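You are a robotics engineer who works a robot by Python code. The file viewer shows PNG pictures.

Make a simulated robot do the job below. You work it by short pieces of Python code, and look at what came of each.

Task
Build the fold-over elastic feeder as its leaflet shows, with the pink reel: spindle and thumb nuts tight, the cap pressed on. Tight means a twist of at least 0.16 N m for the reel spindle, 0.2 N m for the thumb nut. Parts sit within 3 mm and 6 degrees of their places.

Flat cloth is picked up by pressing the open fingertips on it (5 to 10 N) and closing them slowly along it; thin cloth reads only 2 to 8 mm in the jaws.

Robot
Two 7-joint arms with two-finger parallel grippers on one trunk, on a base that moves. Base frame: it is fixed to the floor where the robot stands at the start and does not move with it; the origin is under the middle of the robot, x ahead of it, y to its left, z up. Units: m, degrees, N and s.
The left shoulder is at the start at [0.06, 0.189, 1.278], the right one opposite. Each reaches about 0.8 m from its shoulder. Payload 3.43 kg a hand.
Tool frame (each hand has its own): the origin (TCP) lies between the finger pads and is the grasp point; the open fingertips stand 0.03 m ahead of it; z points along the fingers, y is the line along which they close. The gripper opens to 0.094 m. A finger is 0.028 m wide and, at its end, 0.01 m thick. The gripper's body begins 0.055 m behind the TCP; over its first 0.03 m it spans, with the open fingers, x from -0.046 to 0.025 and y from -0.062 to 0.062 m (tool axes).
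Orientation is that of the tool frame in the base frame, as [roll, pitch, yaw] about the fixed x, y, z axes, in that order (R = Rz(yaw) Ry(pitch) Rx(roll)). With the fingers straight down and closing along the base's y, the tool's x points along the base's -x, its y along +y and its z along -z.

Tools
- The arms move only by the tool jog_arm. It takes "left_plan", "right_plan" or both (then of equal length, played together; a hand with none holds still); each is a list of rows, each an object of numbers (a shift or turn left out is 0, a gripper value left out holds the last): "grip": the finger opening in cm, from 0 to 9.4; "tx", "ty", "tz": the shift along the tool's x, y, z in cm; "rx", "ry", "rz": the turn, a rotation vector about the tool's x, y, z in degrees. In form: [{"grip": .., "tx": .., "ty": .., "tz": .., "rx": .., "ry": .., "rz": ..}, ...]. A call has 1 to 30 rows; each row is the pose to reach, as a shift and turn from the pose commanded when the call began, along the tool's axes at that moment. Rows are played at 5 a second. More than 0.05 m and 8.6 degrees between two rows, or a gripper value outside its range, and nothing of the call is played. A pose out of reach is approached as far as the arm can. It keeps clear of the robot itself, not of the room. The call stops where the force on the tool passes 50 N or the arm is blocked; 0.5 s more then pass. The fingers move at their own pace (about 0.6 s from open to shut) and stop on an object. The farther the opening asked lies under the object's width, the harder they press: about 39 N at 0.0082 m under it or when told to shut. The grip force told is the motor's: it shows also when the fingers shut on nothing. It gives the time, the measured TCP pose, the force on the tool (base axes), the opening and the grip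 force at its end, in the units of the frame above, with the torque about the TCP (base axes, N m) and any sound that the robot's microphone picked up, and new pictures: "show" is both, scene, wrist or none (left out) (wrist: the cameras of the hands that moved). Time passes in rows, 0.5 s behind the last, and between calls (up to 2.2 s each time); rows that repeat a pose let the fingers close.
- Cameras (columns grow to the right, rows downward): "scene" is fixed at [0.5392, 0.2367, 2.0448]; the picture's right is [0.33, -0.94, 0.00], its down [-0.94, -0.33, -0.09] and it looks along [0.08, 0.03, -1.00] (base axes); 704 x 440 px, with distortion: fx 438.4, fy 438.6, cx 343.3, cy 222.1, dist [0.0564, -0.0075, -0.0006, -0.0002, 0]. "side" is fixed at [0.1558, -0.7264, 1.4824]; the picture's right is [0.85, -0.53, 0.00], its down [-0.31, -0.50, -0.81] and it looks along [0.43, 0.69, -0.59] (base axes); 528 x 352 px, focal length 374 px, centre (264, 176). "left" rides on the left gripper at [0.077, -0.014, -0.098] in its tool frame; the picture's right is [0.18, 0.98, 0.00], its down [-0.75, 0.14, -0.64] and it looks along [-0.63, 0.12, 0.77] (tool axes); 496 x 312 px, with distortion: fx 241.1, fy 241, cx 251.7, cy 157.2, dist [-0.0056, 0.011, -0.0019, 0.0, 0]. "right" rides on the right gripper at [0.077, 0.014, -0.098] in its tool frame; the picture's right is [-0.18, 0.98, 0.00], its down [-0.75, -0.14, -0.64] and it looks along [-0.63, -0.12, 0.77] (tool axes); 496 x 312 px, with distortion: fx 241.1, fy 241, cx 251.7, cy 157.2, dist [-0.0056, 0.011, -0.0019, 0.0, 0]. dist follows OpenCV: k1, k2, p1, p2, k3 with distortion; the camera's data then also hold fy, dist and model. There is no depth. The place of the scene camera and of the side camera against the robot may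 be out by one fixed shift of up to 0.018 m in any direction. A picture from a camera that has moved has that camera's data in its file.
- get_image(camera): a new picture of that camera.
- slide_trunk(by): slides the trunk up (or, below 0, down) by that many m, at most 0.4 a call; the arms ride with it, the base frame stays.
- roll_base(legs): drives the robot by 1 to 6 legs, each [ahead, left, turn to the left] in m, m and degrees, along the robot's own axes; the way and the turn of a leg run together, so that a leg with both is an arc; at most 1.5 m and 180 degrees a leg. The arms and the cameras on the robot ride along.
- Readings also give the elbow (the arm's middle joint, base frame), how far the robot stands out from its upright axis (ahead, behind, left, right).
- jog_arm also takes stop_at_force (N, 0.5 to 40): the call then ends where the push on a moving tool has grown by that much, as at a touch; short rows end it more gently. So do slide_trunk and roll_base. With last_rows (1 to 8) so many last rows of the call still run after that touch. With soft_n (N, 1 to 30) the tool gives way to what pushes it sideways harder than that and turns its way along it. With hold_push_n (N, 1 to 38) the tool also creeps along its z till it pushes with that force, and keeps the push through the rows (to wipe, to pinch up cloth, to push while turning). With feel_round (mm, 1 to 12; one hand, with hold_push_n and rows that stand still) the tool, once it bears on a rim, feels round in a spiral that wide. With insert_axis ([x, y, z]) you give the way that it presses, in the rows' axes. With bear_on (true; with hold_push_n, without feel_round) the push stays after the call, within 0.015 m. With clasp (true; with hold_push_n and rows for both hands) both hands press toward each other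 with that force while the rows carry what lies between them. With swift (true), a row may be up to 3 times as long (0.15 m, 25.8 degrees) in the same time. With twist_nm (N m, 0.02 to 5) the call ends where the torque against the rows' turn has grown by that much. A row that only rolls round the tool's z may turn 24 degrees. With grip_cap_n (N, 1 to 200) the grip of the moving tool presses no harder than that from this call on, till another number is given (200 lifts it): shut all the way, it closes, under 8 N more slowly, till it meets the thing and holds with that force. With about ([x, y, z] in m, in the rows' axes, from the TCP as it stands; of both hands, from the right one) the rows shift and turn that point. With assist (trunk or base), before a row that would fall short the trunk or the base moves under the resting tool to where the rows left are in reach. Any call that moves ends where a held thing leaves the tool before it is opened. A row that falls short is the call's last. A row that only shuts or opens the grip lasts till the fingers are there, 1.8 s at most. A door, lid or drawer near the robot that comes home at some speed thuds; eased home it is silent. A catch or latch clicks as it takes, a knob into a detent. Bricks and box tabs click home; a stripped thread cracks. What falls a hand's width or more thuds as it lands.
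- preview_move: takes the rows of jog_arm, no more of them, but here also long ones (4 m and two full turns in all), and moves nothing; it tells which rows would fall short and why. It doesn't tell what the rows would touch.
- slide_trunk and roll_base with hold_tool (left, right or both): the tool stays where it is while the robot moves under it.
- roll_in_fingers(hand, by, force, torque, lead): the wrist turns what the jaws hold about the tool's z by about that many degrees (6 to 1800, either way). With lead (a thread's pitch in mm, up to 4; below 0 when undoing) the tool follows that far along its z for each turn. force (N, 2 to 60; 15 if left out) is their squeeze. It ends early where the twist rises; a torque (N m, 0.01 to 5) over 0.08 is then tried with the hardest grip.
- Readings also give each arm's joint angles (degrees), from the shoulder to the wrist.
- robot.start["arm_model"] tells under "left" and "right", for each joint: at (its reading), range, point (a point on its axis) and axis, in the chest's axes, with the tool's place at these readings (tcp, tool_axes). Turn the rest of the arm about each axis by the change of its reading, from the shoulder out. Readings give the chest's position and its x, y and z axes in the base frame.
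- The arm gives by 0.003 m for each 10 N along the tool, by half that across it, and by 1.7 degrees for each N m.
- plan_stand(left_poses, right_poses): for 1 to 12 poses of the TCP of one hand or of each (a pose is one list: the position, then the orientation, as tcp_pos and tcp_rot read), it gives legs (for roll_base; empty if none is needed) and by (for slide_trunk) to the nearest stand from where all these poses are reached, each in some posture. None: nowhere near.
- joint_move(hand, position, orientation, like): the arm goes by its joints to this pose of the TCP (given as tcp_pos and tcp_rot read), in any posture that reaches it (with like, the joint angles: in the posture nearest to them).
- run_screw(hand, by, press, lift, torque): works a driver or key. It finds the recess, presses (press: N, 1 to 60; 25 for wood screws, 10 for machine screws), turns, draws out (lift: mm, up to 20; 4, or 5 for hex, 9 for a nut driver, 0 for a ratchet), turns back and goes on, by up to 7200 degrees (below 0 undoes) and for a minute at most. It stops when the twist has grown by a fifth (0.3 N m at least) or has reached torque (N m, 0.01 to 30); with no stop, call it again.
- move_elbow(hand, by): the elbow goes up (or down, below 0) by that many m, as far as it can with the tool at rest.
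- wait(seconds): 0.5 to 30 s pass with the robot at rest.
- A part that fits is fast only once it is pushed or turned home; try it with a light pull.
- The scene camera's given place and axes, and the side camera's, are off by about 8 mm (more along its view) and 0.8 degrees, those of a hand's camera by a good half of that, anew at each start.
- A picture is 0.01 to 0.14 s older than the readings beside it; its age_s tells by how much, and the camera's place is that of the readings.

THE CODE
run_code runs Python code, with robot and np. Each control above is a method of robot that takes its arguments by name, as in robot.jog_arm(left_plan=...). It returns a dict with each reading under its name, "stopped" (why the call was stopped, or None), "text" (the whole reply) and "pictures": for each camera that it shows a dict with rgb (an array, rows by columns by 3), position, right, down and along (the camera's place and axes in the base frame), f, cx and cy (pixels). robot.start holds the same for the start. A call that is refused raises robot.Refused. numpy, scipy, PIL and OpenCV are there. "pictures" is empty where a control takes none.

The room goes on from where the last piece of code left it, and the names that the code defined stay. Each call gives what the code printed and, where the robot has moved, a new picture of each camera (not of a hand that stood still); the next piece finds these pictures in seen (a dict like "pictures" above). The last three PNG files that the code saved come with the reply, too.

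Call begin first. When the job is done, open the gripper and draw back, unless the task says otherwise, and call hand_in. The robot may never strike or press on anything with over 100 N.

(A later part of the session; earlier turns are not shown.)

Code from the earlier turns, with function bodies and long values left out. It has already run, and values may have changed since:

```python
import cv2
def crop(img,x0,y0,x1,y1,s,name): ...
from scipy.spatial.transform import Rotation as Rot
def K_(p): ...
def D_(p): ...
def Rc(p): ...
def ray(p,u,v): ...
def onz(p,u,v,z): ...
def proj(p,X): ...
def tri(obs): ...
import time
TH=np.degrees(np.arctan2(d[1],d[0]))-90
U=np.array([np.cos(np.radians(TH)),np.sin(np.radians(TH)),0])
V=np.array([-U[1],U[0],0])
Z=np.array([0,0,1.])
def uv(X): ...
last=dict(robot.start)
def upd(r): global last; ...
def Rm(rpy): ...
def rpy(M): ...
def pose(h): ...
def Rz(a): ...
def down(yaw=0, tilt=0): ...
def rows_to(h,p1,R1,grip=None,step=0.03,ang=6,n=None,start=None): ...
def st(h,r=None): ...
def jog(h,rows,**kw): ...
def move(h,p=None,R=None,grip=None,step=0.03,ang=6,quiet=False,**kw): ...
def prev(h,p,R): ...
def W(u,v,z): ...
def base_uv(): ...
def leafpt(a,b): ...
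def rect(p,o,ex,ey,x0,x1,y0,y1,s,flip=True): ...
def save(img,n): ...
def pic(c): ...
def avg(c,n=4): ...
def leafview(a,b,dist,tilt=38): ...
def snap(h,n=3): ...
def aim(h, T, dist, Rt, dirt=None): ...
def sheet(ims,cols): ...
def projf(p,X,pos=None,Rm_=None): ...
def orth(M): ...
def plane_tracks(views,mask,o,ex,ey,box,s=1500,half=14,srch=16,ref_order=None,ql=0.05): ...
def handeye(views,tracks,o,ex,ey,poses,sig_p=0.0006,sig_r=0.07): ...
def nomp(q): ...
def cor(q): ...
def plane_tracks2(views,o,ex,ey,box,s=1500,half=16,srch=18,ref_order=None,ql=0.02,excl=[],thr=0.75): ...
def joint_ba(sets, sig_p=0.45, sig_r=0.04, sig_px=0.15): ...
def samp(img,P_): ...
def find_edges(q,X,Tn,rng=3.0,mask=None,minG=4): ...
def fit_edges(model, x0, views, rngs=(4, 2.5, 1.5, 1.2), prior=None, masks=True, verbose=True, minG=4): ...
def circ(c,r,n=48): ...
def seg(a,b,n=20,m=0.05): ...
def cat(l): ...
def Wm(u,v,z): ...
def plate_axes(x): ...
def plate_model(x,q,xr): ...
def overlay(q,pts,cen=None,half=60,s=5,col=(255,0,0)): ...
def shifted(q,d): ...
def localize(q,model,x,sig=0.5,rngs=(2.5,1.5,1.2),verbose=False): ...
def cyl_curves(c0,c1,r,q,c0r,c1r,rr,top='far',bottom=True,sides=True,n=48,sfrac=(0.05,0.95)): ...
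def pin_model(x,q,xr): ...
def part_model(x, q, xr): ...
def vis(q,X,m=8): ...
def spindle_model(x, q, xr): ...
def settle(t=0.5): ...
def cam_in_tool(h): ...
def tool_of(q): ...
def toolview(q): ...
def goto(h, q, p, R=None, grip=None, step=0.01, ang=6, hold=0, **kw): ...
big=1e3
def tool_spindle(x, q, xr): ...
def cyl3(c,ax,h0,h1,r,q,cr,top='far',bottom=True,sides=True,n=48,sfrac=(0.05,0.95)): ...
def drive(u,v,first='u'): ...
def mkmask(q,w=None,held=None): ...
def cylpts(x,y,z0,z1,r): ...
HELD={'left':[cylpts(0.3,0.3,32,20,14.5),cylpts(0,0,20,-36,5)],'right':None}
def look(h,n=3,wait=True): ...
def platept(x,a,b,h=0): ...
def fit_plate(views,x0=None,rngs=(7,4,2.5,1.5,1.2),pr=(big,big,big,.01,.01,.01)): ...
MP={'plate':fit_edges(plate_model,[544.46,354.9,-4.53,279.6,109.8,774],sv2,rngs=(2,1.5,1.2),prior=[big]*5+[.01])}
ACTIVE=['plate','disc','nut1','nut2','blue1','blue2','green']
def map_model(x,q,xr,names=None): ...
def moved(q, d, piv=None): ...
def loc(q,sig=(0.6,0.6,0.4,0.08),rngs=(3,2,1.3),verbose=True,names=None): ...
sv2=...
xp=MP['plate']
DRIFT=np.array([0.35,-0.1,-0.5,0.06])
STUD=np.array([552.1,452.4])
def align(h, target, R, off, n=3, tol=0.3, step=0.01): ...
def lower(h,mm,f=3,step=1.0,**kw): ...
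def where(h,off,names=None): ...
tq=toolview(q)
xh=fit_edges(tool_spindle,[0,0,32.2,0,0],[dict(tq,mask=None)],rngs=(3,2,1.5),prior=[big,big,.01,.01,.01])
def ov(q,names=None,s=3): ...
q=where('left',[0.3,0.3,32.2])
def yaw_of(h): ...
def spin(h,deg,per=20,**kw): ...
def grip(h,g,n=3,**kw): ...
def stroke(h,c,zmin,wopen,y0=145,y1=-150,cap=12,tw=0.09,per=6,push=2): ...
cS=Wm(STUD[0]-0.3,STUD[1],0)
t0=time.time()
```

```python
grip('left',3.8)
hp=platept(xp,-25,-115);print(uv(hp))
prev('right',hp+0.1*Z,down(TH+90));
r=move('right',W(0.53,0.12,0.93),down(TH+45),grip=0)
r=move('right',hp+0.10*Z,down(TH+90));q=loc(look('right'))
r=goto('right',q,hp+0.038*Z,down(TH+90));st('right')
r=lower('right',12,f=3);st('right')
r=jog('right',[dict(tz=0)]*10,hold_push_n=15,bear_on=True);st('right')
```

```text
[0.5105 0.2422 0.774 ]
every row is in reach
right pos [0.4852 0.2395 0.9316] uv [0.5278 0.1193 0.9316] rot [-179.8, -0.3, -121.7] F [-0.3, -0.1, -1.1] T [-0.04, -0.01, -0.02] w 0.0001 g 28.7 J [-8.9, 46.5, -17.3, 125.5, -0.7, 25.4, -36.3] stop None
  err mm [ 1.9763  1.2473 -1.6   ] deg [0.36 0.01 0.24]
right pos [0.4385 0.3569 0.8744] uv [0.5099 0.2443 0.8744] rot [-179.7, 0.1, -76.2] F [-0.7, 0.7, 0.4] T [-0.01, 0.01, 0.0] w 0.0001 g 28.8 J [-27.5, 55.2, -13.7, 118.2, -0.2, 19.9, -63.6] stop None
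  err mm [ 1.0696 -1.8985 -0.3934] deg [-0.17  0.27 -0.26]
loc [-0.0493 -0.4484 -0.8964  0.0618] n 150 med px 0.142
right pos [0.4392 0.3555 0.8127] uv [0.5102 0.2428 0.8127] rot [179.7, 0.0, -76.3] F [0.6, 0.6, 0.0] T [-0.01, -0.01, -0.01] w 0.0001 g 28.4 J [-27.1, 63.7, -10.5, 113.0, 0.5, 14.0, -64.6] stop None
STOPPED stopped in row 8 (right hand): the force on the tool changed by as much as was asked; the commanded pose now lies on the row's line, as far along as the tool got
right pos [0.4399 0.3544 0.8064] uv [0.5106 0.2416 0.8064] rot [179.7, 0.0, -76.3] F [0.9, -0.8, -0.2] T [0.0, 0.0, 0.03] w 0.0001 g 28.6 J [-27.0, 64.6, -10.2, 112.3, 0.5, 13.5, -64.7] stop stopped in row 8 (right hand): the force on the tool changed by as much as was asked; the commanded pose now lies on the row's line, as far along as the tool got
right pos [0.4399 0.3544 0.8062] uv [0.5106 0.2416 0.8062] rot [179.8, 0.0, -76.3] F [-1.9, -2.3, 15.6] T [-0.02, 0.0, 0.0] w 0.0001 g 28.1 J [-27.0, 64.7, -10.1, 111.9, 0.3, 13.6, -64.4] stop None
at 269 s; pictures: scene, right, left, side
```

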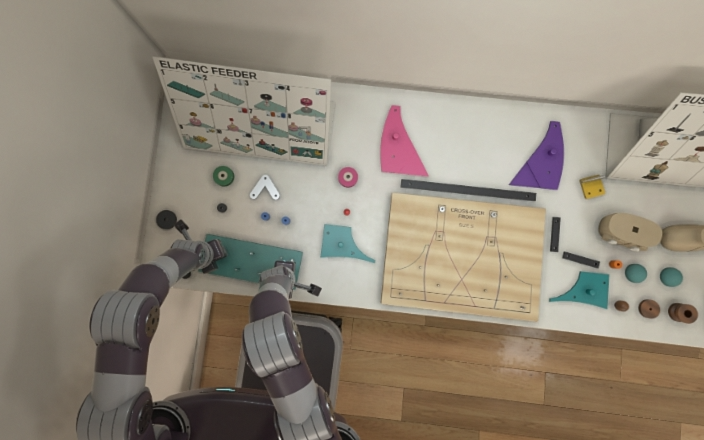

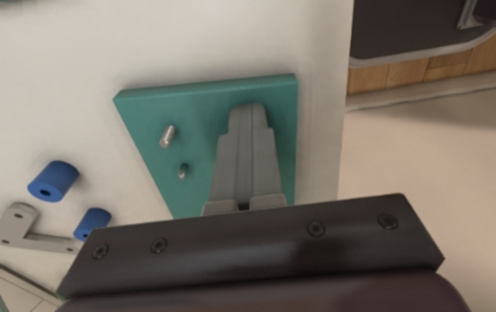

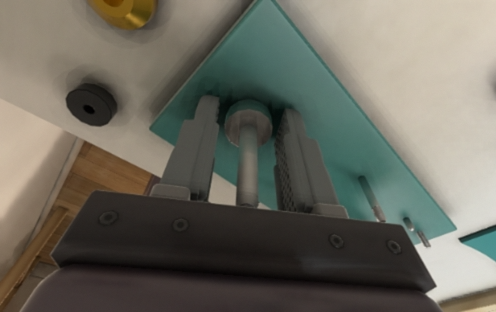

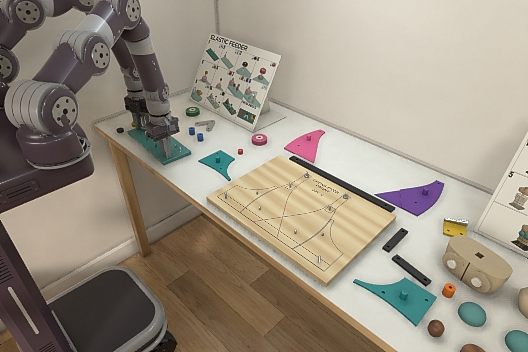

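```python
for i in range(3):
    r=stroke('left',cS,0.8085,3.8)
    if r['stopped']:break
print(r['text'])
```

```text
left pos [0.4311 0.5689 0.8106] uv [0.5523 0.4522 0.8106] rot [-179.7, 0.0, -21.9] F [1.7, 3.9, 0.2] T [0.02, 0.0, -0.02] w 0.028 g 11.0 J [1.2, 43.1, 29.8, 89.8, -1.3, 16.9, 145.6] stop None
left pos [0.432  0.5707 0.8088] uv [0.5536 0.4537 0.8088] rot [-179.8, -0.7, 43.6] F [0.1, 3.6, 4.3] T [-0.02, 0.04, -0.02] w 0.0275 g 11.3 J [1.2, 43.7, 29.3, 90.0, -2.0, 16.4, -148.2] stop None
left pos [0.4317 0.5691 0.8092] uv [0.5529 0.4522 0.8092] rot [-179.8, -0.2, -21.2] F [2.7, 0.0, 1.7] T [-0.02, -0.04, 0.01] w 0.0282 g 11.8 J [1.4, 41.8, 33.0, 87.3, -0.2, 17.6, 144.9] stop None
STOPPED stopped in row 19 (left hand): the torque grew by the amount asked; the commanded pose is now the measured one
left pos [0.4302 0.5683 0.8078] uv [0.5513 0.4518 0.8078] rot [-179.8, -0.3, 66.5] F [-1.5, -0.5, -0.3] T [-0.01, 0.03, -0.17] w 0.0276 g 11.6 J [1.3, 42.0, 33.0, 87.0, -1.1, 17.9, -126.2] stop stopped in row 19 (left hand): the torque grew by the amount asked; the commanded pose is now the measured one
t: 305.6
left_tcp_pos: [0.4302, 0.5683, 0.8078]
left_tcp_rot: [-179.8, -0.3, 66.5]
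left_wrist_force: [-1.5, -0.5, -0.3]
left_torque: [-0.01, 0.03, -0.17]
left_gripper_width: 0.0276
left_grasp_force: 11.6
left_joint angles: [1.3, 42.0, 33.0, 87.0, -1.1, 17.9, -126.2]
left_elbow: [0.3184, 0.5392, 1.2619]
right_tcp_pos: [0.44, 0.3545, 0.8062]
right_tcp_rot: [179.8, 0.0, -76.3]
right_wrist_force: [-1.5, -2.4, 15.4]
right_still pressing with: 15
right_torque: [-0.05, 0.02, 0.0]
right_gripper_width: 0.0001
right_grasp_force: 28.2
right_joint angles: [-27.0, 64.8, -10.1, 111.8, 0.4, 13.7, -64.5]
right_elbow: [0.3651, 0.2952, 1.2659]
left joints allow a turn about the tool's z of: [40.0, -300.0]
trunk travel left (down, up): [-0.707, 0.283]
robot x, y, heading: [0.0422, 0.278, 12.4]
stands out: [0.499, 0.236, 0.295, 0.276]
chest position: [0.0411, 0.2797, 1.1347]
chest axes: [[0.9761, 0.2172, -0.0005], [-0.2172, 0.9761, -0.0004], [0.0004, 0.0005, 1.0]]
stopped in row 19 (left hand): the torque grew by the amount asked; the commanded pose is now the measured one
at 306 s; pictures: scene, left, side
```

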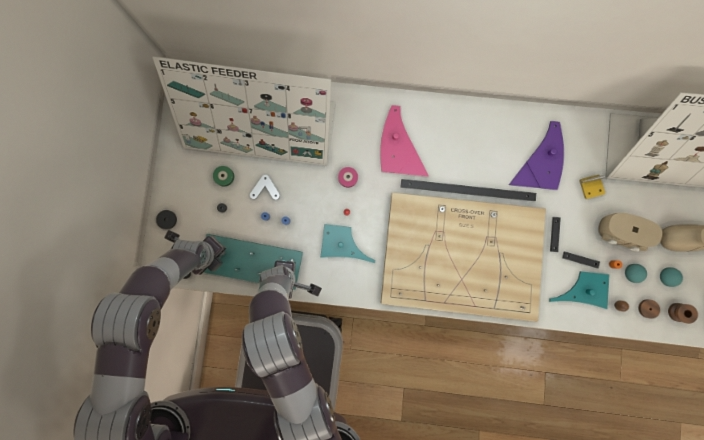

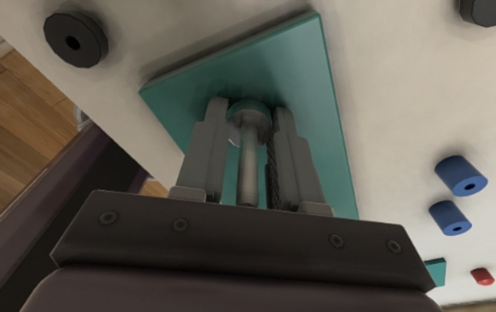

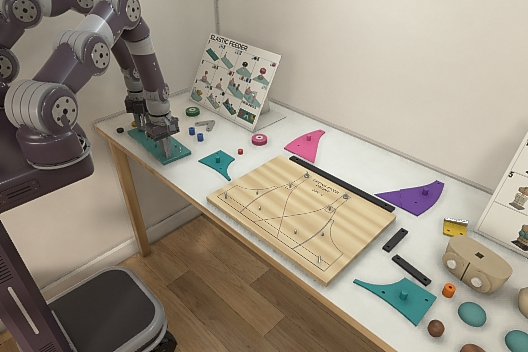

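```python
def meanT(h,n=6):
    T=[];F=[]
    for i in range(n):
        settle();T.append(last[h+'_torque']);F.append(last[h+'_wrist_force'])
    return np.mean(T,0),np.mean(F,0)
grip('left',3.8);spin('left',-100);move('left',np.array([cS[0],cS[1],0.8085]),down(TH-25),quiet=True)
T0,F0=meanT('left',8);print('free',T0,F0)
grip('left',0,5,grip_cap_n=30);T,F=meanT('left',4);print('gripped',T,F)
def tighten(h,target,T0,step=1.0,nmax=25):
    for i in range(nmax):
        r=jog(h,[dict(rz=step/2),dict(rz=step),dict(rz=step)]);T,F=meanT(h,3)
        print(i,'yaw',round(yaw_of(h),1),'z',last[h+'_tcp_pos'][2],'T',T-T0,'F',F)
        if T[2]-T0[2]>=target:
            T,F=meanT(h,6);print('   mean',T-T0,F)
            if T[2]-T0[2]>=target-0.01:return True
    return False
ok=tighten('left',0.23,T0,nmax=12)
```

```text
free [0.0037 0.0062 0.0037] [-0.0375  0.0875 -0.0625]
gripped [ 0.     -0.0025  0.04  ] [-1.475 -2.1    1.675]
0 yaw -25.9 z 0.8094 T [ 0.0063 -0.0062  0.1562] F [-1.3667 -1.6667  1.2667]
1 yaw -26.7 z 0.8094 T [ 0.0129 -0.0229  0.1763] F [-2.9333 -2.5667  2.4667]
2 yaw -27.7 z 0.8093 T [ 0.0262 -0.0096  0.1829] F [-1.4333 -2.2667  1.8667]
3 yaw -28.5 z 0.8093 T [ 0.0329 -0.0296  0.1863] F [-3.2667 -2.8667  2.    ]
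4 yaw -29.9 z 0.8093 T [-0.0338 -0.0196  0.1929] F [-0.4333 -5.5667  1.7333]
5 yaw -30.7 z 0.8093 T [-0.0071 -0.0062  0.2329] F [-1.4333 -3.6667  1.8667]
   mean [ 0.0046 -0.0129  0.2179] [-1.3333 -1.7333  1.6833]
6 yaw -31.6 z 0.8093 T [ 0.0029 -0.0296  0.2229] F [-1.8667 -1.7333  2.3667]
7 yaw -32.6 z 0.8093 T [ 0.0263 -0.0229  0.2296] F [-1.3667 -2.1     2.    ]
8 yaw -33.5 z 0.8093 T [-0.0004 -0.0562  0.2462] F [-1.7333 -2.1667  0.0333]
   mean [ 0.0179 -0.0246  0.2346] [-1.6833 -1.8167 -0.3833]
at 342 s; pictures: scene, left, side
```

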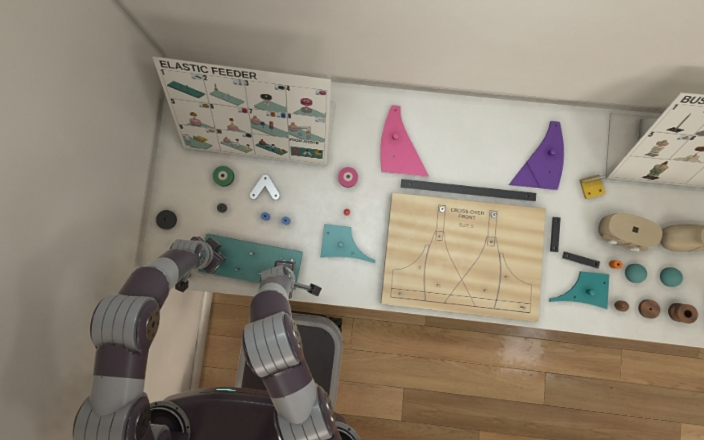

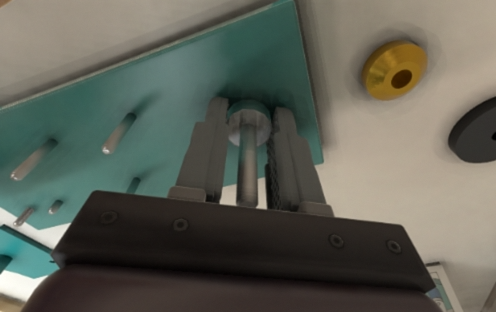

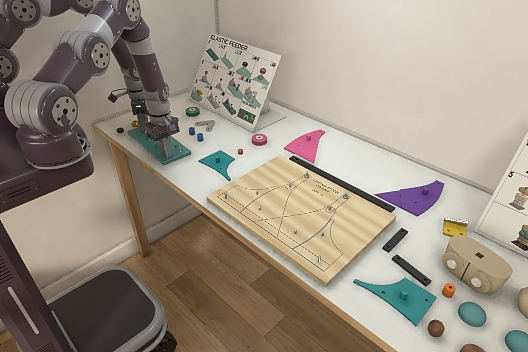

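```python
ok=tighten('left',0.25,T0,nmax=3)
grip('left',4.5,4);st('left')
r=jog('left',[dict(tz=-1.5*i) for i in range(1,7)],grip_cap_n=200);st('left')
r=jog('right',[dict(tz=-0.5)]+[dict(tz=-2*i) for i in range(1,6)]);st('right')
HELD['left']=None
r=move('right',W(0.53,0.05,0.95),down(TH+20),grip=9.4)
vv=[]
for u,v,z,yaw in [(0.52,0.45,0.90,-10),(0.56,0.46,0.90,60),(0.58,0.49,0.90,90)]:
    r=move('left',W(u,v,z),down(TH+yaw),grip=9.4,ang=8);vv.append(loc(look('left')))
sp=fit_edges(spindle_model,[STUD[0],STUD[1],774,786,14.3,842,4.8],vv,rngs=(3,2,1.5))
save(sheet([overlay(q,spindle_model(sp,q,sp)[0][::2],half=50,s=4) for q in vv],3),'a.png')
fit_plate(vv,MP['plate'],rngs=(3,2,1.5))-MP['plate']
```

```text
0 yaw -34.6 z 0.8093 T [ 0.0129 -0.0229  0.2629] F [-2.2667 -2.3333  1.4   ]
   mean [-0.0037 -0.0163  0.2579] [-1.5833 -2.2167  1.7667]
left pos [0.4306 0.5706 0.809 ] uv [0.5522 0.4539 0.809 ] rot [-180.0, -0.2, 158.6] F [-0.5, -0.1, 1.1] T [-0.01, 0.02, 0.02] w 0.0451 g 0.0 J [1.5, 41.5, 34.0, 86.0, -0.3, 18.8, -35.4] stop None
left pos [0.4315 0.5706 0.9001] uv [0.5531 0.4537 0.9001] rot [-180.0, -0.1, 158.6] F [-0.2, 0.7, -0.1] T [0.03, 0.03, 0.0] w 0.0451 g 0.1 J [1.5, 28.4, 30.3, 93.1, -0.2, 28.3, -35.4] stop None
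right pos [0.4405 0.3555 0.9016] uv [0.5115 0.2425 0.9016] rot [179.7, 0.0, -76.3] F [-0.3, -0.1, 0.5] T [0.02, -0.02, -0.03] w 0.0001 g 28.8 J [-26.8, 50.2, -12.3, 117.9, 0.3, 24.3, -64.6] stop None
right pos [0.5032 0.1704 0.9485] uv [0.5291 0.0479 0.9485] rot [179.7, -0.1, -146.7] F [-0.1, 0.9, 0.5] T [0.02, -0.03, -0.01] w 0.0935 g 0.0 J [2.7, 40.1, -10.8, 122.8, 0.5, 28.0, -23.8] stop None
  err mm [0.3645 2.2927 1.5   ] deg [-0.2  -0.25  0.24]
left pos [0.399  0.5598 0.9005] uv [0.519  0.4508 0.9005] rot [-179.8, -0.1, -176.7] F [-0.5, 0.0, -0.2] T [0.0, 0.01, 0.03] w 0.0939 g 0.1 J [1.4, 22.4, 33.5, 100.7, 0.3, 23.4, -10.9] stop None
  err mm [ 1.1954 -0.5652 -0.5   ] deg [ 0.21 -0.09  0.24]
loc [-0.0985 -0.0725 -0.2494  0.0137] n 262 med px 0.154
left pos [0.4371 0.5791 0.9017] uv [0.5605 0.4607 0.9017] rot [179.9, 0.0, -106.3] F [-0.3, 0.6, -0.3] T [-0.02, 0.02, 0.0] w 0.0939 g 0.1 J [2.6, 29.0, 30.0, 91.9, -0.1, 29.1, 58.7] stop None
  err mm [-0.3574 -0.7784 -1.7   ] deg [-0.03 -0.1  -0.16]
loc [ 0.917  -0.2167 -0.5959  0.1034] n 241 med px 0.074
left pos [0.449  0.6136 0.9002] uv [0.5802 0.4914 0.9002] rot [-179.7, 0.0, -76.5] F [0.4, 0.6, 0.1] T [0.0, -0.02, -0.02] w 0.0939 g 0.0 J [6.8, 32.3, 28.3, 87.5, 0.1, 31.6, 84.0] stop None
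  err mm [ 0.1632 -1.4298 -0.2   ] deg [-0.07  0.29  0.04]
loc [-0.2423 -0.3042 -0.8688  0.1032] n 189 med px 0.155
fit [551.8922 452.5758 777.1495 787.7646  14.1773 844.3983   4.9851] n [108, 108, 103] med px 0.192
fit [544.8476 354.8759  -4.2901 279.8777 109.7913 774.0057] n [73, 52, 48] med px 0.157
at 361 s; pictures: scene, right, left, side, a.png
```

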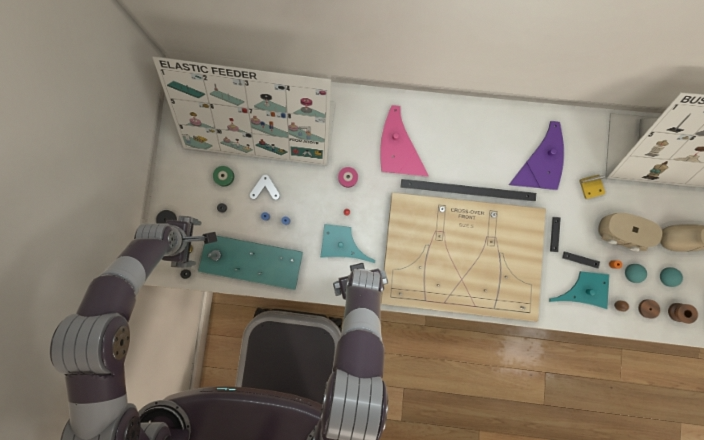

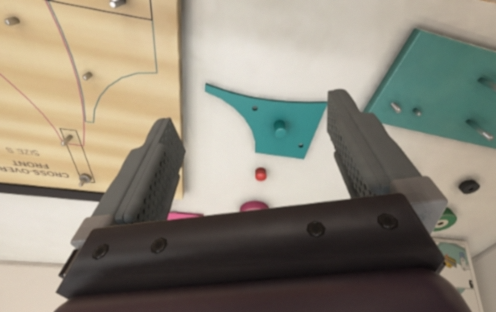

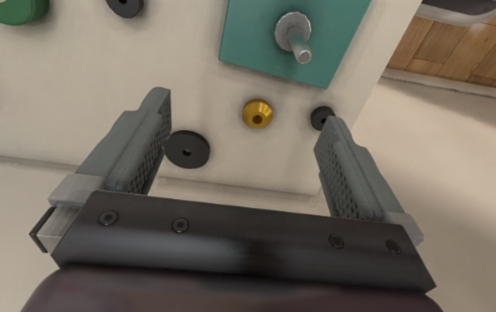

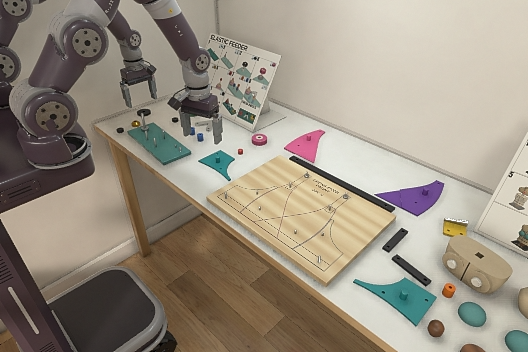

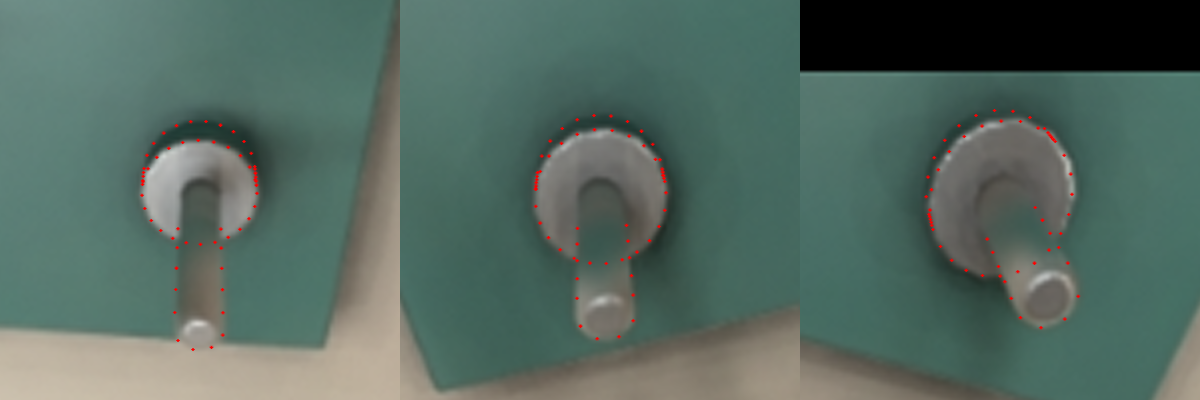

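```python
save(np.hstack([rect(q,W(0,0,0.76),-V,U,-0.74,-0.48,0.42,0.82,2000) for q in (vv[2],vv[1],sv2[2])]),'a.png')
print(base_uv(),last['stands out'],uv(pose('left')[0]))
r=move('left',W(0.63,0.56,0.90),down(TH+90));print(base_uv(),last['stands out'],uv(np.array(last['left_elbow'])))
qd=loc(look('left'))
```

```text
(array([0.1061, 0.2605]), 12.5) [0.535, 0.236, 0.285, 0.268] [0.5803 0.4917 0.9001]
left pos [0.4827 0.6895 0.8982] uv [0.6307 0.5573 0.8982] rot [-179.7, -0.1, -76.5] F [1.2, 0.9, 0.9] T [0.03, 0.0, 0.0] w 0.0939 g 0.0 J [14.4, 43.4, 21.7, 73.3, 0.2, 41.2, 76.5] stop None
  err mm [-1.3146  2.4307  1.8   ] deg [0.03 0.32 0.04]
(array([0.1061, 0.2605]), 12.5) [0.583, 0.236, 0.353, 0.268] [0.4277 0.5122 1.286 ]
loc [-1.579   0.4382  0.7293  0.0288] n 156 med px 0.101
at 364 s; pictures: scene, left, side, a.png
```

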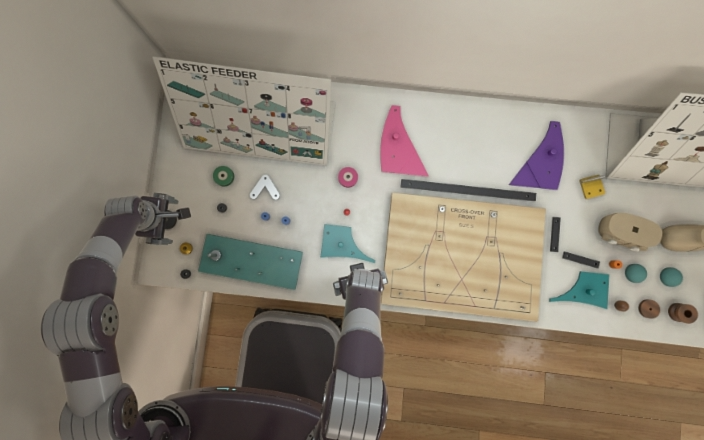

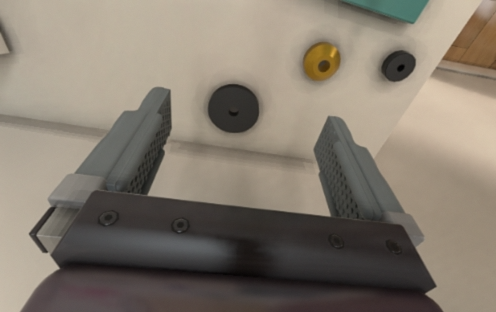

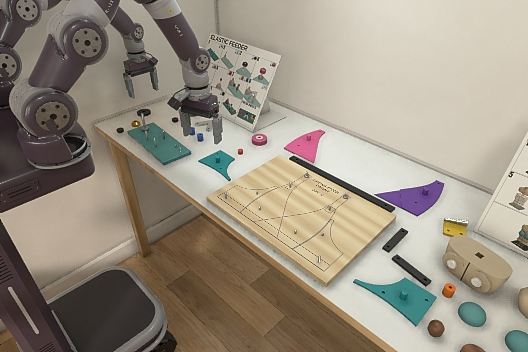

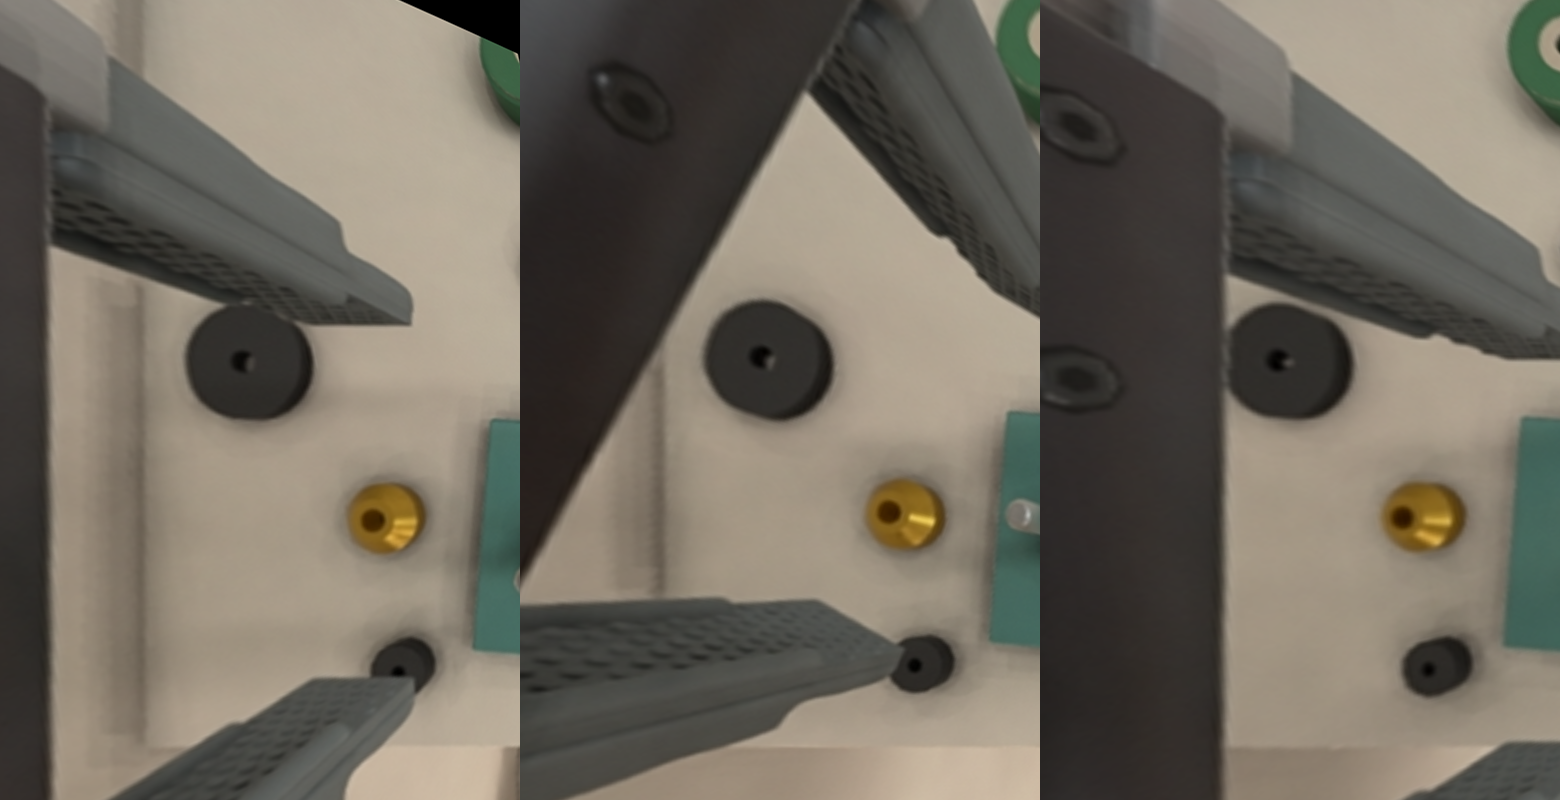

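```python
def fit_part(x0,views,rngs=(4,2.5,1.5,1.2),free=()):
    pr=[big,big]+[.02]*(len(x0)-2)
    for i in free:pr[i]=big
    return fit_edges(part_model,x0,views,rngs=rngs,prior=pr)
def show_part(x,views,name='a.png',half=50,s=4,model=None):
    model=model or part_model
    save(sheet([overlay(q,model(x,q,x)[0][::2],half=half,s=s) for q in views],4),name)
D0=np.array([637.4,610.7,760,768.5,27.6])
r=move('left',W(0.637,0.595,0.86),down(TH+90),grip=8.0,stop_at_force=8);print(last['stands out'])
q=look('left');d=fit_part(D0,[q])
r=goto('left',q,Wm(d[0],d[1],812),down(TH+90),stop_at_force=6);st('left');print(last['stands out'])
q2=look('left');d2=fit_part(D0,[q2]);print(uv(tool_of(q2)[0]))
show_part(d2,[q,q2],half=70)
```

```text
left pos [0.4785 0.7281 0.8595] uv [0.6357 0.5958 0.8595] rot [179.5, -0.1, -76.5] F [0.3, -0.2, -0.8] T [-0.03, 0.03, -0.02] w 0.0802 g 0.1 J [18.4, 51.9, 20.4, 66.4, 0.1, 41.7, 72.5] stop None
  err mm [ 1.4968 -0.5032  0.5   ] deg [ 0.21 -0.46  0.04]
[0.582, 0.236, 0.391, 0.268]
fit [637.6756 610.7584 759.9982 768.5049  27.7805] n [68] med px 0.073
left pos [0.4774 0.7423 0.8115] uv [0.6379 0.6099 0.8115] rot [179.8, 0.3, -76.5] F [0.3, -0.3, 0.3] T [-0.01, -0.03, 0.03] w 0.0802 g 0.1 J [19.8, 59.7, 20.4, 61.2, -0.5, 38.6, 71.6] stop None
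[0.583, 0.236, 0.404, 0.268]
fit [638.3111 610.5774 759.9964 768.5082  27.8364] n [68] med px 0.11
[0.6378 0.6096 0.8119]
at 370 s; pictures: scene, left, side
```

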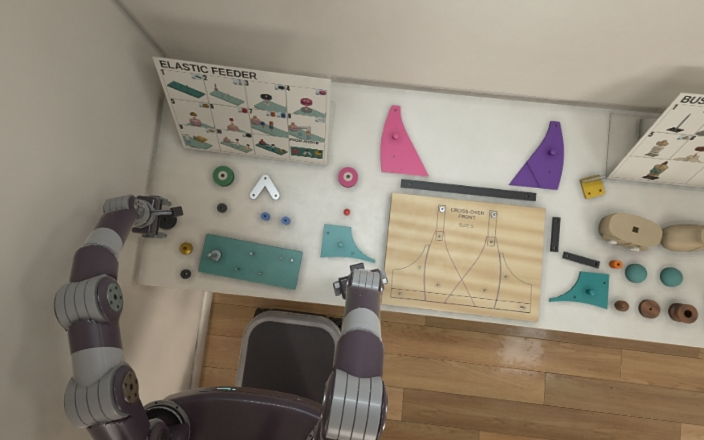

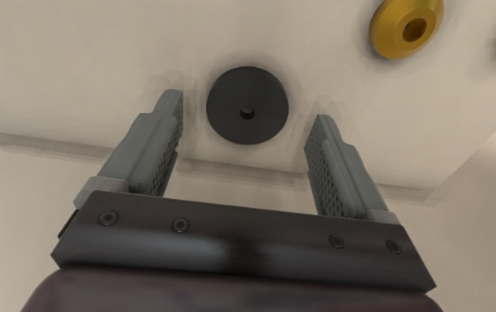

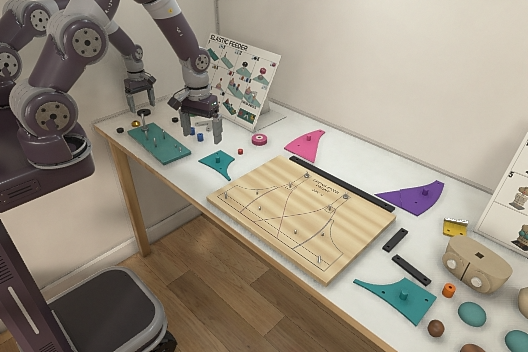

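```python
def show_part(x,views,name='a.png',half=50,s=4,model=None):
    model=model or part_model
    save(sheet([overlay(q,model(x,q,x)[0][::2],half=half,s=s) for q in views],min(len(views),int(1800//(2*half*s)))),name)
def held_model(H,r,rh=None,top='far'):
    def m(x,q,xr):
        ax=Rot.from_rotvec([x[3],x[4],0],degrees=True).apply([0,0,-1.]);c=np.array(x[:3])/1000;cr=np.array(xr[:3])/1000
        o=cyl3(c,ax,0,H/1000,r/1000,q,cr,top=top)
        if rh: o+=cyl3(c,ax,0,H/1000,rh/1000,q,cr,top='all',bottom=False,sides=False,n=20)
        return cat(o)
    return m
def inhand(q,z0,H,r,rh=None,x0=(0,0),pr=(big,big,.02,.02,.02),rngs=(4,2.5,1.5,1.2),top='far'):
    tq=toolview(q);mk=mkmask(q,w=q['w']);
    # keep only the band between the pads
    m=np.zeros((312,496),np.uint8);yb=q['w']/2-0.0025
    cv2.fillConvexPoly(m,cv2.convexHull(projf(tq,np.array([(a,b,c) for a in(-.045,.04) for b in(-yb,yb) for c in((z0-H)/1000,)]+[(0.04,b,z0/1000) for b in(-yb,yb)])).astype(np.int32)),255)
    tq['mask']=np.maximum(m,mk)
    md=held_model(H,r,rh,top);x=fit_edges(md,[x0[0],x0[1],z0,0,0],[tq],rngs=rngs,prior=list(pr))
    return x,overlay(tq,md(x,tq,x)[0],half=(70,55),s=4)
r=goto('left',q2,Wm(d2[0],d2[1],790.7),down(TH+90),grip=7.0,stop_at_force=5);st('left')
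qa=look('left');za=tool_of(qa)[0][2]*1000-760;print('underside at',za)
grip('left',6.0,2);grip('left',0,5,grip_cap_n=20);st('left');qb=look('left')
r=jog('left',[dict(tz=-0.4*i,tx=0.1*i) for i in range(1,5)]+[dict(tz=-1.6-1.5*i,tx=0.4+1.0*i) for i in range(1,7)]);st('left')
qc=look('left')
o=[inhand(qq,za,8.5,27.8,5) for qq in(qa,qb,qc)];save(sheet([a[1] for a in o],3),'a.png');xh=o[-1][0]
```

```text
left pos [0.4763 0.7448 0.7916] uv [0.6374 0.6126 0.7916] rot [-179.7, -0.2, -76.5] F [0.3, 0.6, 0.4] T [-0.02, -0.01, 0.03] w 0.0702 g 0.1 J [20.2, 63.0, 20.3, 59.1, 0.5, 37.4, 70.4] stop None
underside at 32.03026028463739
left pos [0.4762 0.7447 0.7915] uv [0.6373 0.6125 0.7915] rot [-179.8, -0.3, -76.5] F [0.2, -0.4, 1.1] T [0.0, -0.01, 0.01] w 0.0549 g 17.3 J [20.2, 63.1, 20.2, 58.9, 0.5, 37.5, 70.3] stop None
left pos [0.4905 0.684  0.8971] uv [0.637  0.5502 0.8971] rot [-179.8, -0.1, -76.4] F [0.0, -0.4, -0.8] T [-0.01, -0.02, 0.0] w 0.0549 g 17.0 J [13.1, 44.9, 21.3, 71.4, 0.3, 42.3, 77.7] stop None
fit [ 0.567  -0.0825 31.8264 -0.0015 -0.0081] n [82] med px 0.367
fit [ 0.1122  0.2454 32.0075 -0.0001 -0.0096] n [65] med px 0.385
fit [ 0.1289  0.2342 32.0098 -0.0007 -0.0092] n [66] med px 0.386
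at 377 s; pictures: scene, left, side, a.png
```

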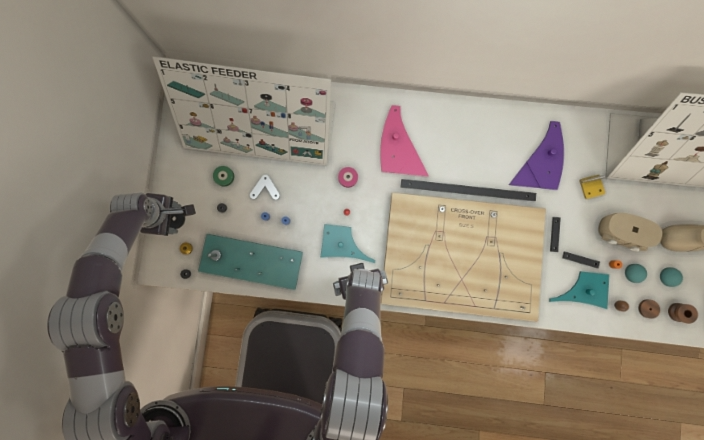

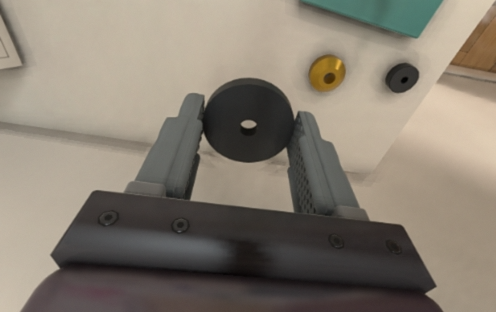

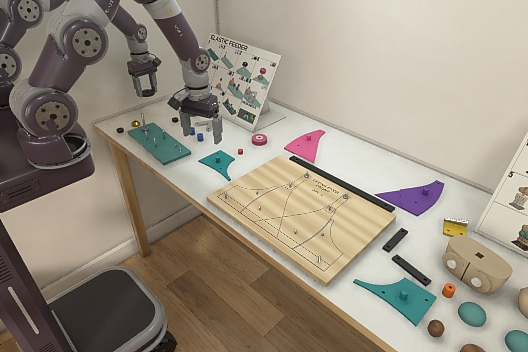

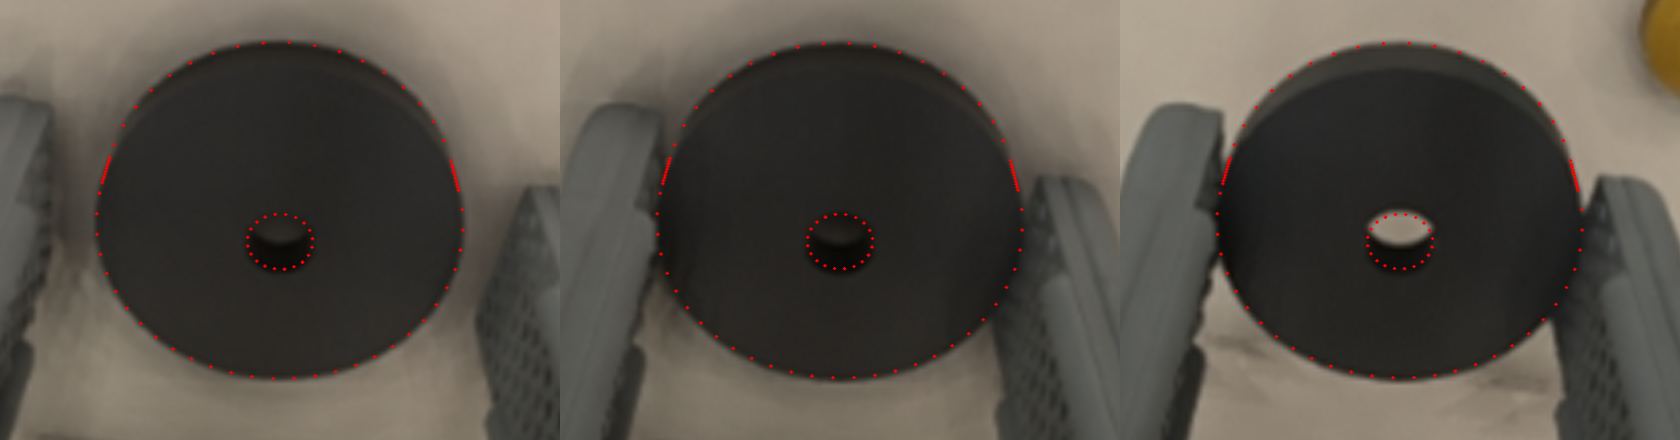

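```python
others=[n for n in ACTIVE if n!='plate']
vv2=[loc(q,names=others) for q in [cor(dict(q_,**{})) for q_ in []]] 
DR0=DRIFT.copy();DRIFT=np.zeros(4)
vv2=[loc(q,names=others,sig=(.4,.4,.3,.05)) for q in vv]
DRIFT=DR0
xn=fit_plate(vv2,MP['plate'],rngs=(3,2,1.5));print(xn-MP['plate'])
sp=fit_edges(spindle_model,sp,vv2,rngs=(2,1.5))
print(uv(platept(xn,0,98)),uv(platept(MP['plate'],0,98)))
ACTIVE.remove('disc')
HELD['left']=[cylpts(0,0,32,23.5,28)]
r=move('left',Wm(552,440,905),down(TH-10),ang=8);q=look('left');qq=loc(q)
save(ov(qq),'a.png')
```

```text
loc [ 0.0517  0.1565 -0.2199 -0.0049] n 188 med px 0.13
loc [-0.0063  0.0248  0.0078 -0.0007] n 189 med px 0.061
loc [-0.0054 -0.0201 -0.0231  0.0038] n 141 med px 0.134
fit [544.9057 354.9216  -4.2453 279.8742 109.7912 774.0001] n [73, 52, 48] med px 0.213
[ 0.4309  0.0324  0.2871 -0.0045 -0.0005 -0.0065]
fit [551.8763 452.6313 777.2282 787.6779  14.1735 844.3259   4.9803] n [107, 108, 104] med px 0.236
[0.5522 0.4527 0.774 ] [0.5522 0.4526 0.774 ]
left pos [0.4353 0.5528 0.9056] uv [0.5526 0.4355 0.9056] rot [179.9, 0.0, -176.3] F [0.3, 0.8, 0.0] T [0.0, -0.03, 0.0] w 0.0549 g 17.4 J [-1.1, 26.3, 31.4, 93.6, -0.3, 28.5, -7.6] stop None
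  err mm [-1.6527  4.2045 -0.6   ] deg [-0.1  -0.01 -0.16]
loc [ 0.0761 -0.548  -1.0246  0.0531] n 170 med px 0.111
at 381 s; pictures: scene, left, side, a.png
```

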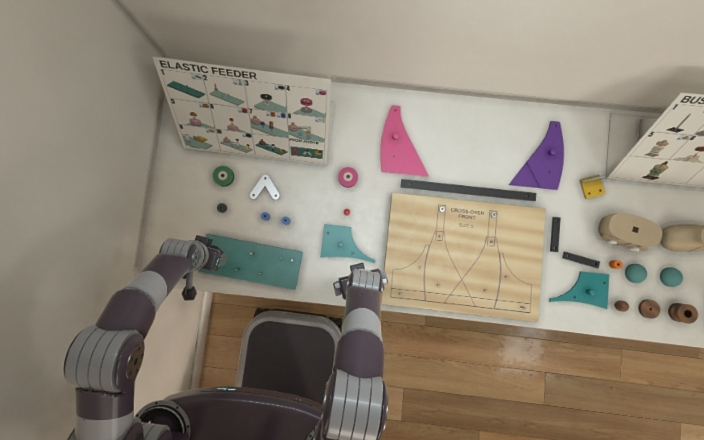

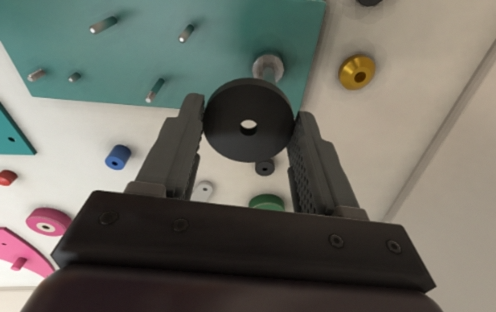

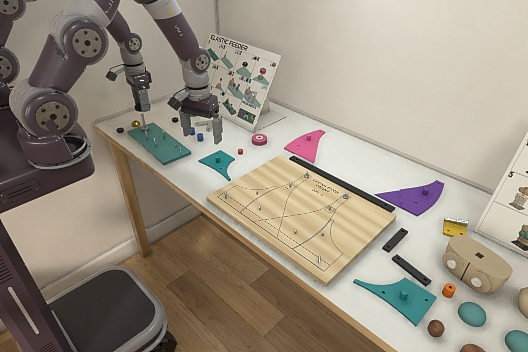

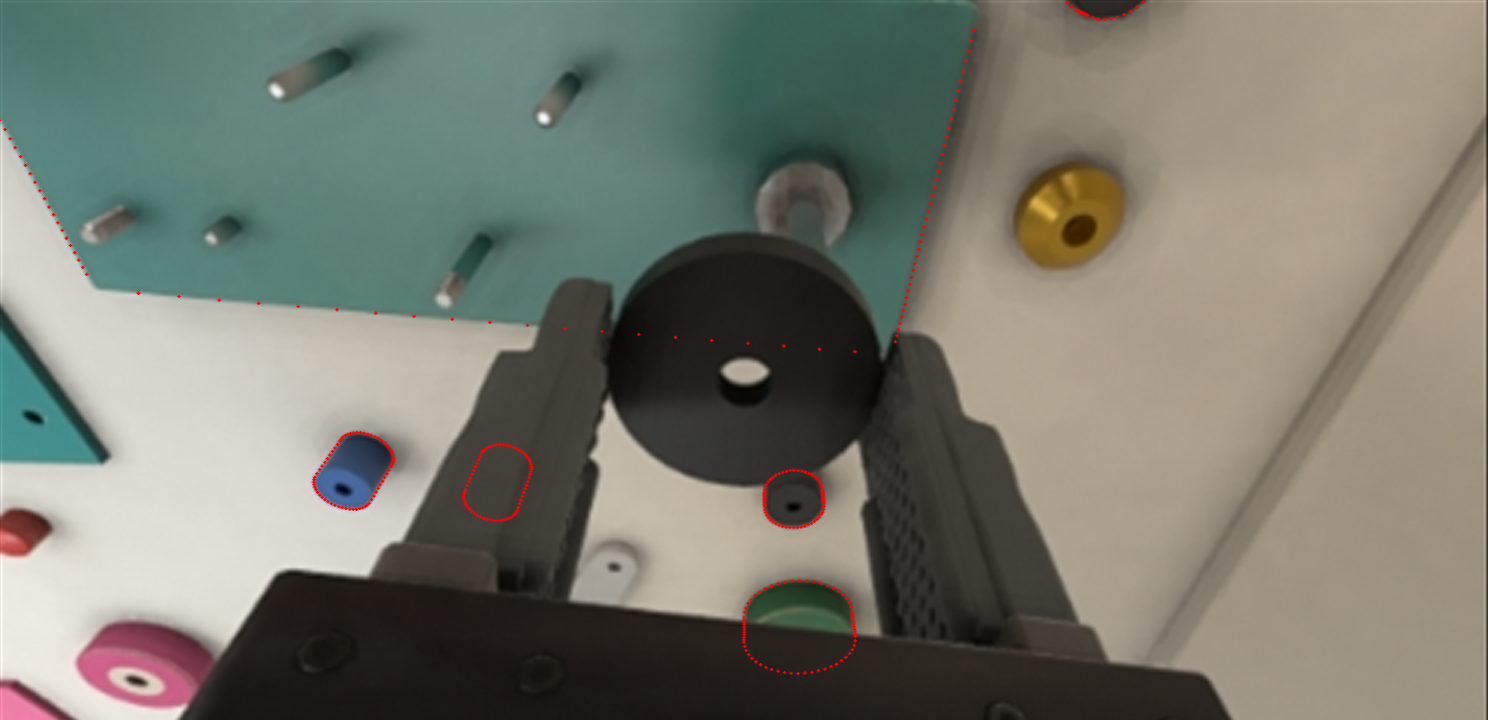

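```python
MP['plate']=xn.copy();xp=xn.copy();SP=np.array([552.0,452.6])
off=xh[:3]
q=align('left',Wm(SP[0],SP[1],847.5),down(TH-10),off,n=4)
r=lower('left',15,f=3);st('left');q=where('left',off)
```

```text
loc [ 0.3051 -0.4577 -1.1324  0.0657] n 169 med px 0.14
  off by (uv mm) [  0.2389  16.7974 -25.8242] deg [-0.0825 -0.013  -0.2939]
loc [ 0.8914 -1.2604  0.1811  0.1272] n 165 med px 0.158
  off by (uv mm) [0.0265 0.2982 0.6233] deg [-0.1125 -0.1586  0.1446]
left pos [0.4305 0.5701 0.8639] uv [0.552  0.4535 0.8639] rot [179.9, -0.3, -176.7] F [-0.8, 0.3, -1.2] T [0.01, 0.0, 0.02] w 0.0549 g 17.2 J [1.6, 32.2, 33.5, 90.5, -0.2, 23.8, -10.7] stop None
loc [ 0.6977 -0.6651 -0.9271  0.1521] n 165 med px 0.176
  held point at [552.2727 452.8942 831.3054] lean [-0.1654  0.1009] F [0.2, 0.3, -0.8] T [-0.01, -0.03, -0.03]
at 387 s; pictures: scene, left, side
```

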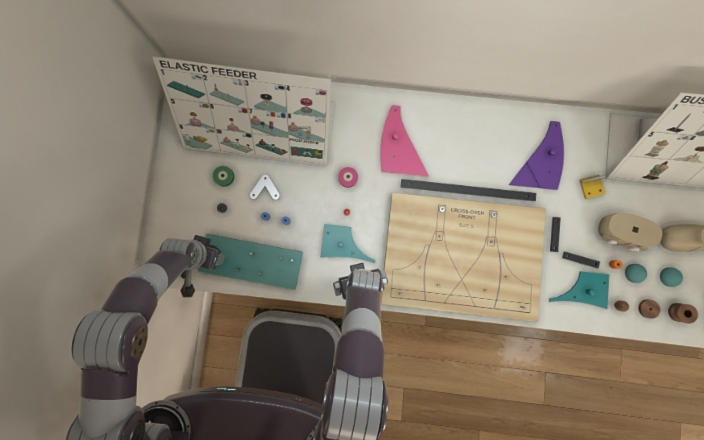

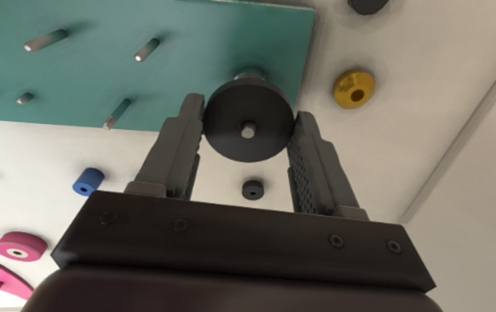

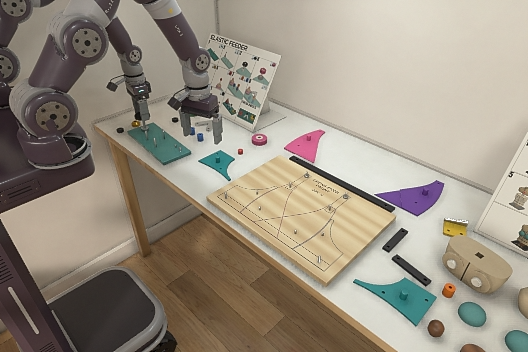

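```python
p0,R0=tool_of(q);Rg=down(TH-10)
r=goto('left',q,Wm(SP[0],SP[1],794)-Rg@off/1000,Rg,step=0.003,stop_at_force=4);st('left');q=where('left',off)
if not r['stopped']:
    r=lower('left',10,f=3);st('left');q=where('left',off)
```

```text
left pos [0.4309 0.5697 0.827 ] uv [0.5523 0.453  0.827 ] rot [179.8, -0.2, -176.7] F [0.7, 0.7, -0.7] T [-0.01, -0.02, -0.01] w 0.0549 g 17.3 J [1.6, 37.6, 34.9, 87.3, -0.2, 20.1, -10.7] stop None
loc [ 0.4717 -0.3367 -0.1948  0.12  ] n 97 med px 0.18
  held point at [552.4041 452.7283 794.8273] lean [-0.1724  0.0977] F [0.5, 0.6, -0.3] T [0.04, 0.01, 0.05]
STOPPED stopped in row 10 (left hand): the force on the tool changed by as much as was asked; the commanded pose now lies on the row's line, as far along as the tool got
left pos [0.4308 0.5687 0.8198] uv [0.552  0.452  0.8198] rot [179.9, -0.2, -176.7] F [-0.6, 0.4, -1.2] T [0.0, -0.04, 0.0] w 0.0549 g 17.0 J [1.5, 38.9, 35.1, 86.5, -0.2, 19.5, -10.5] stop stopped in row 10 (left hand): the force on the tool changed by as much as was asked; the commanded pose now lies on the row's line, as far along as the tool got
loc [-0.2665 -0.1714 -0.3421  0.0259] n 99 med px 0.152
  held point at [552.4775 453.0527 786.9031] lean [-0.1488  0.0365] F [-1.1, -0.5, -1.2] T [0.03, 0.01, 0.02]
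at 393 s; pictures: scene, left, side
```

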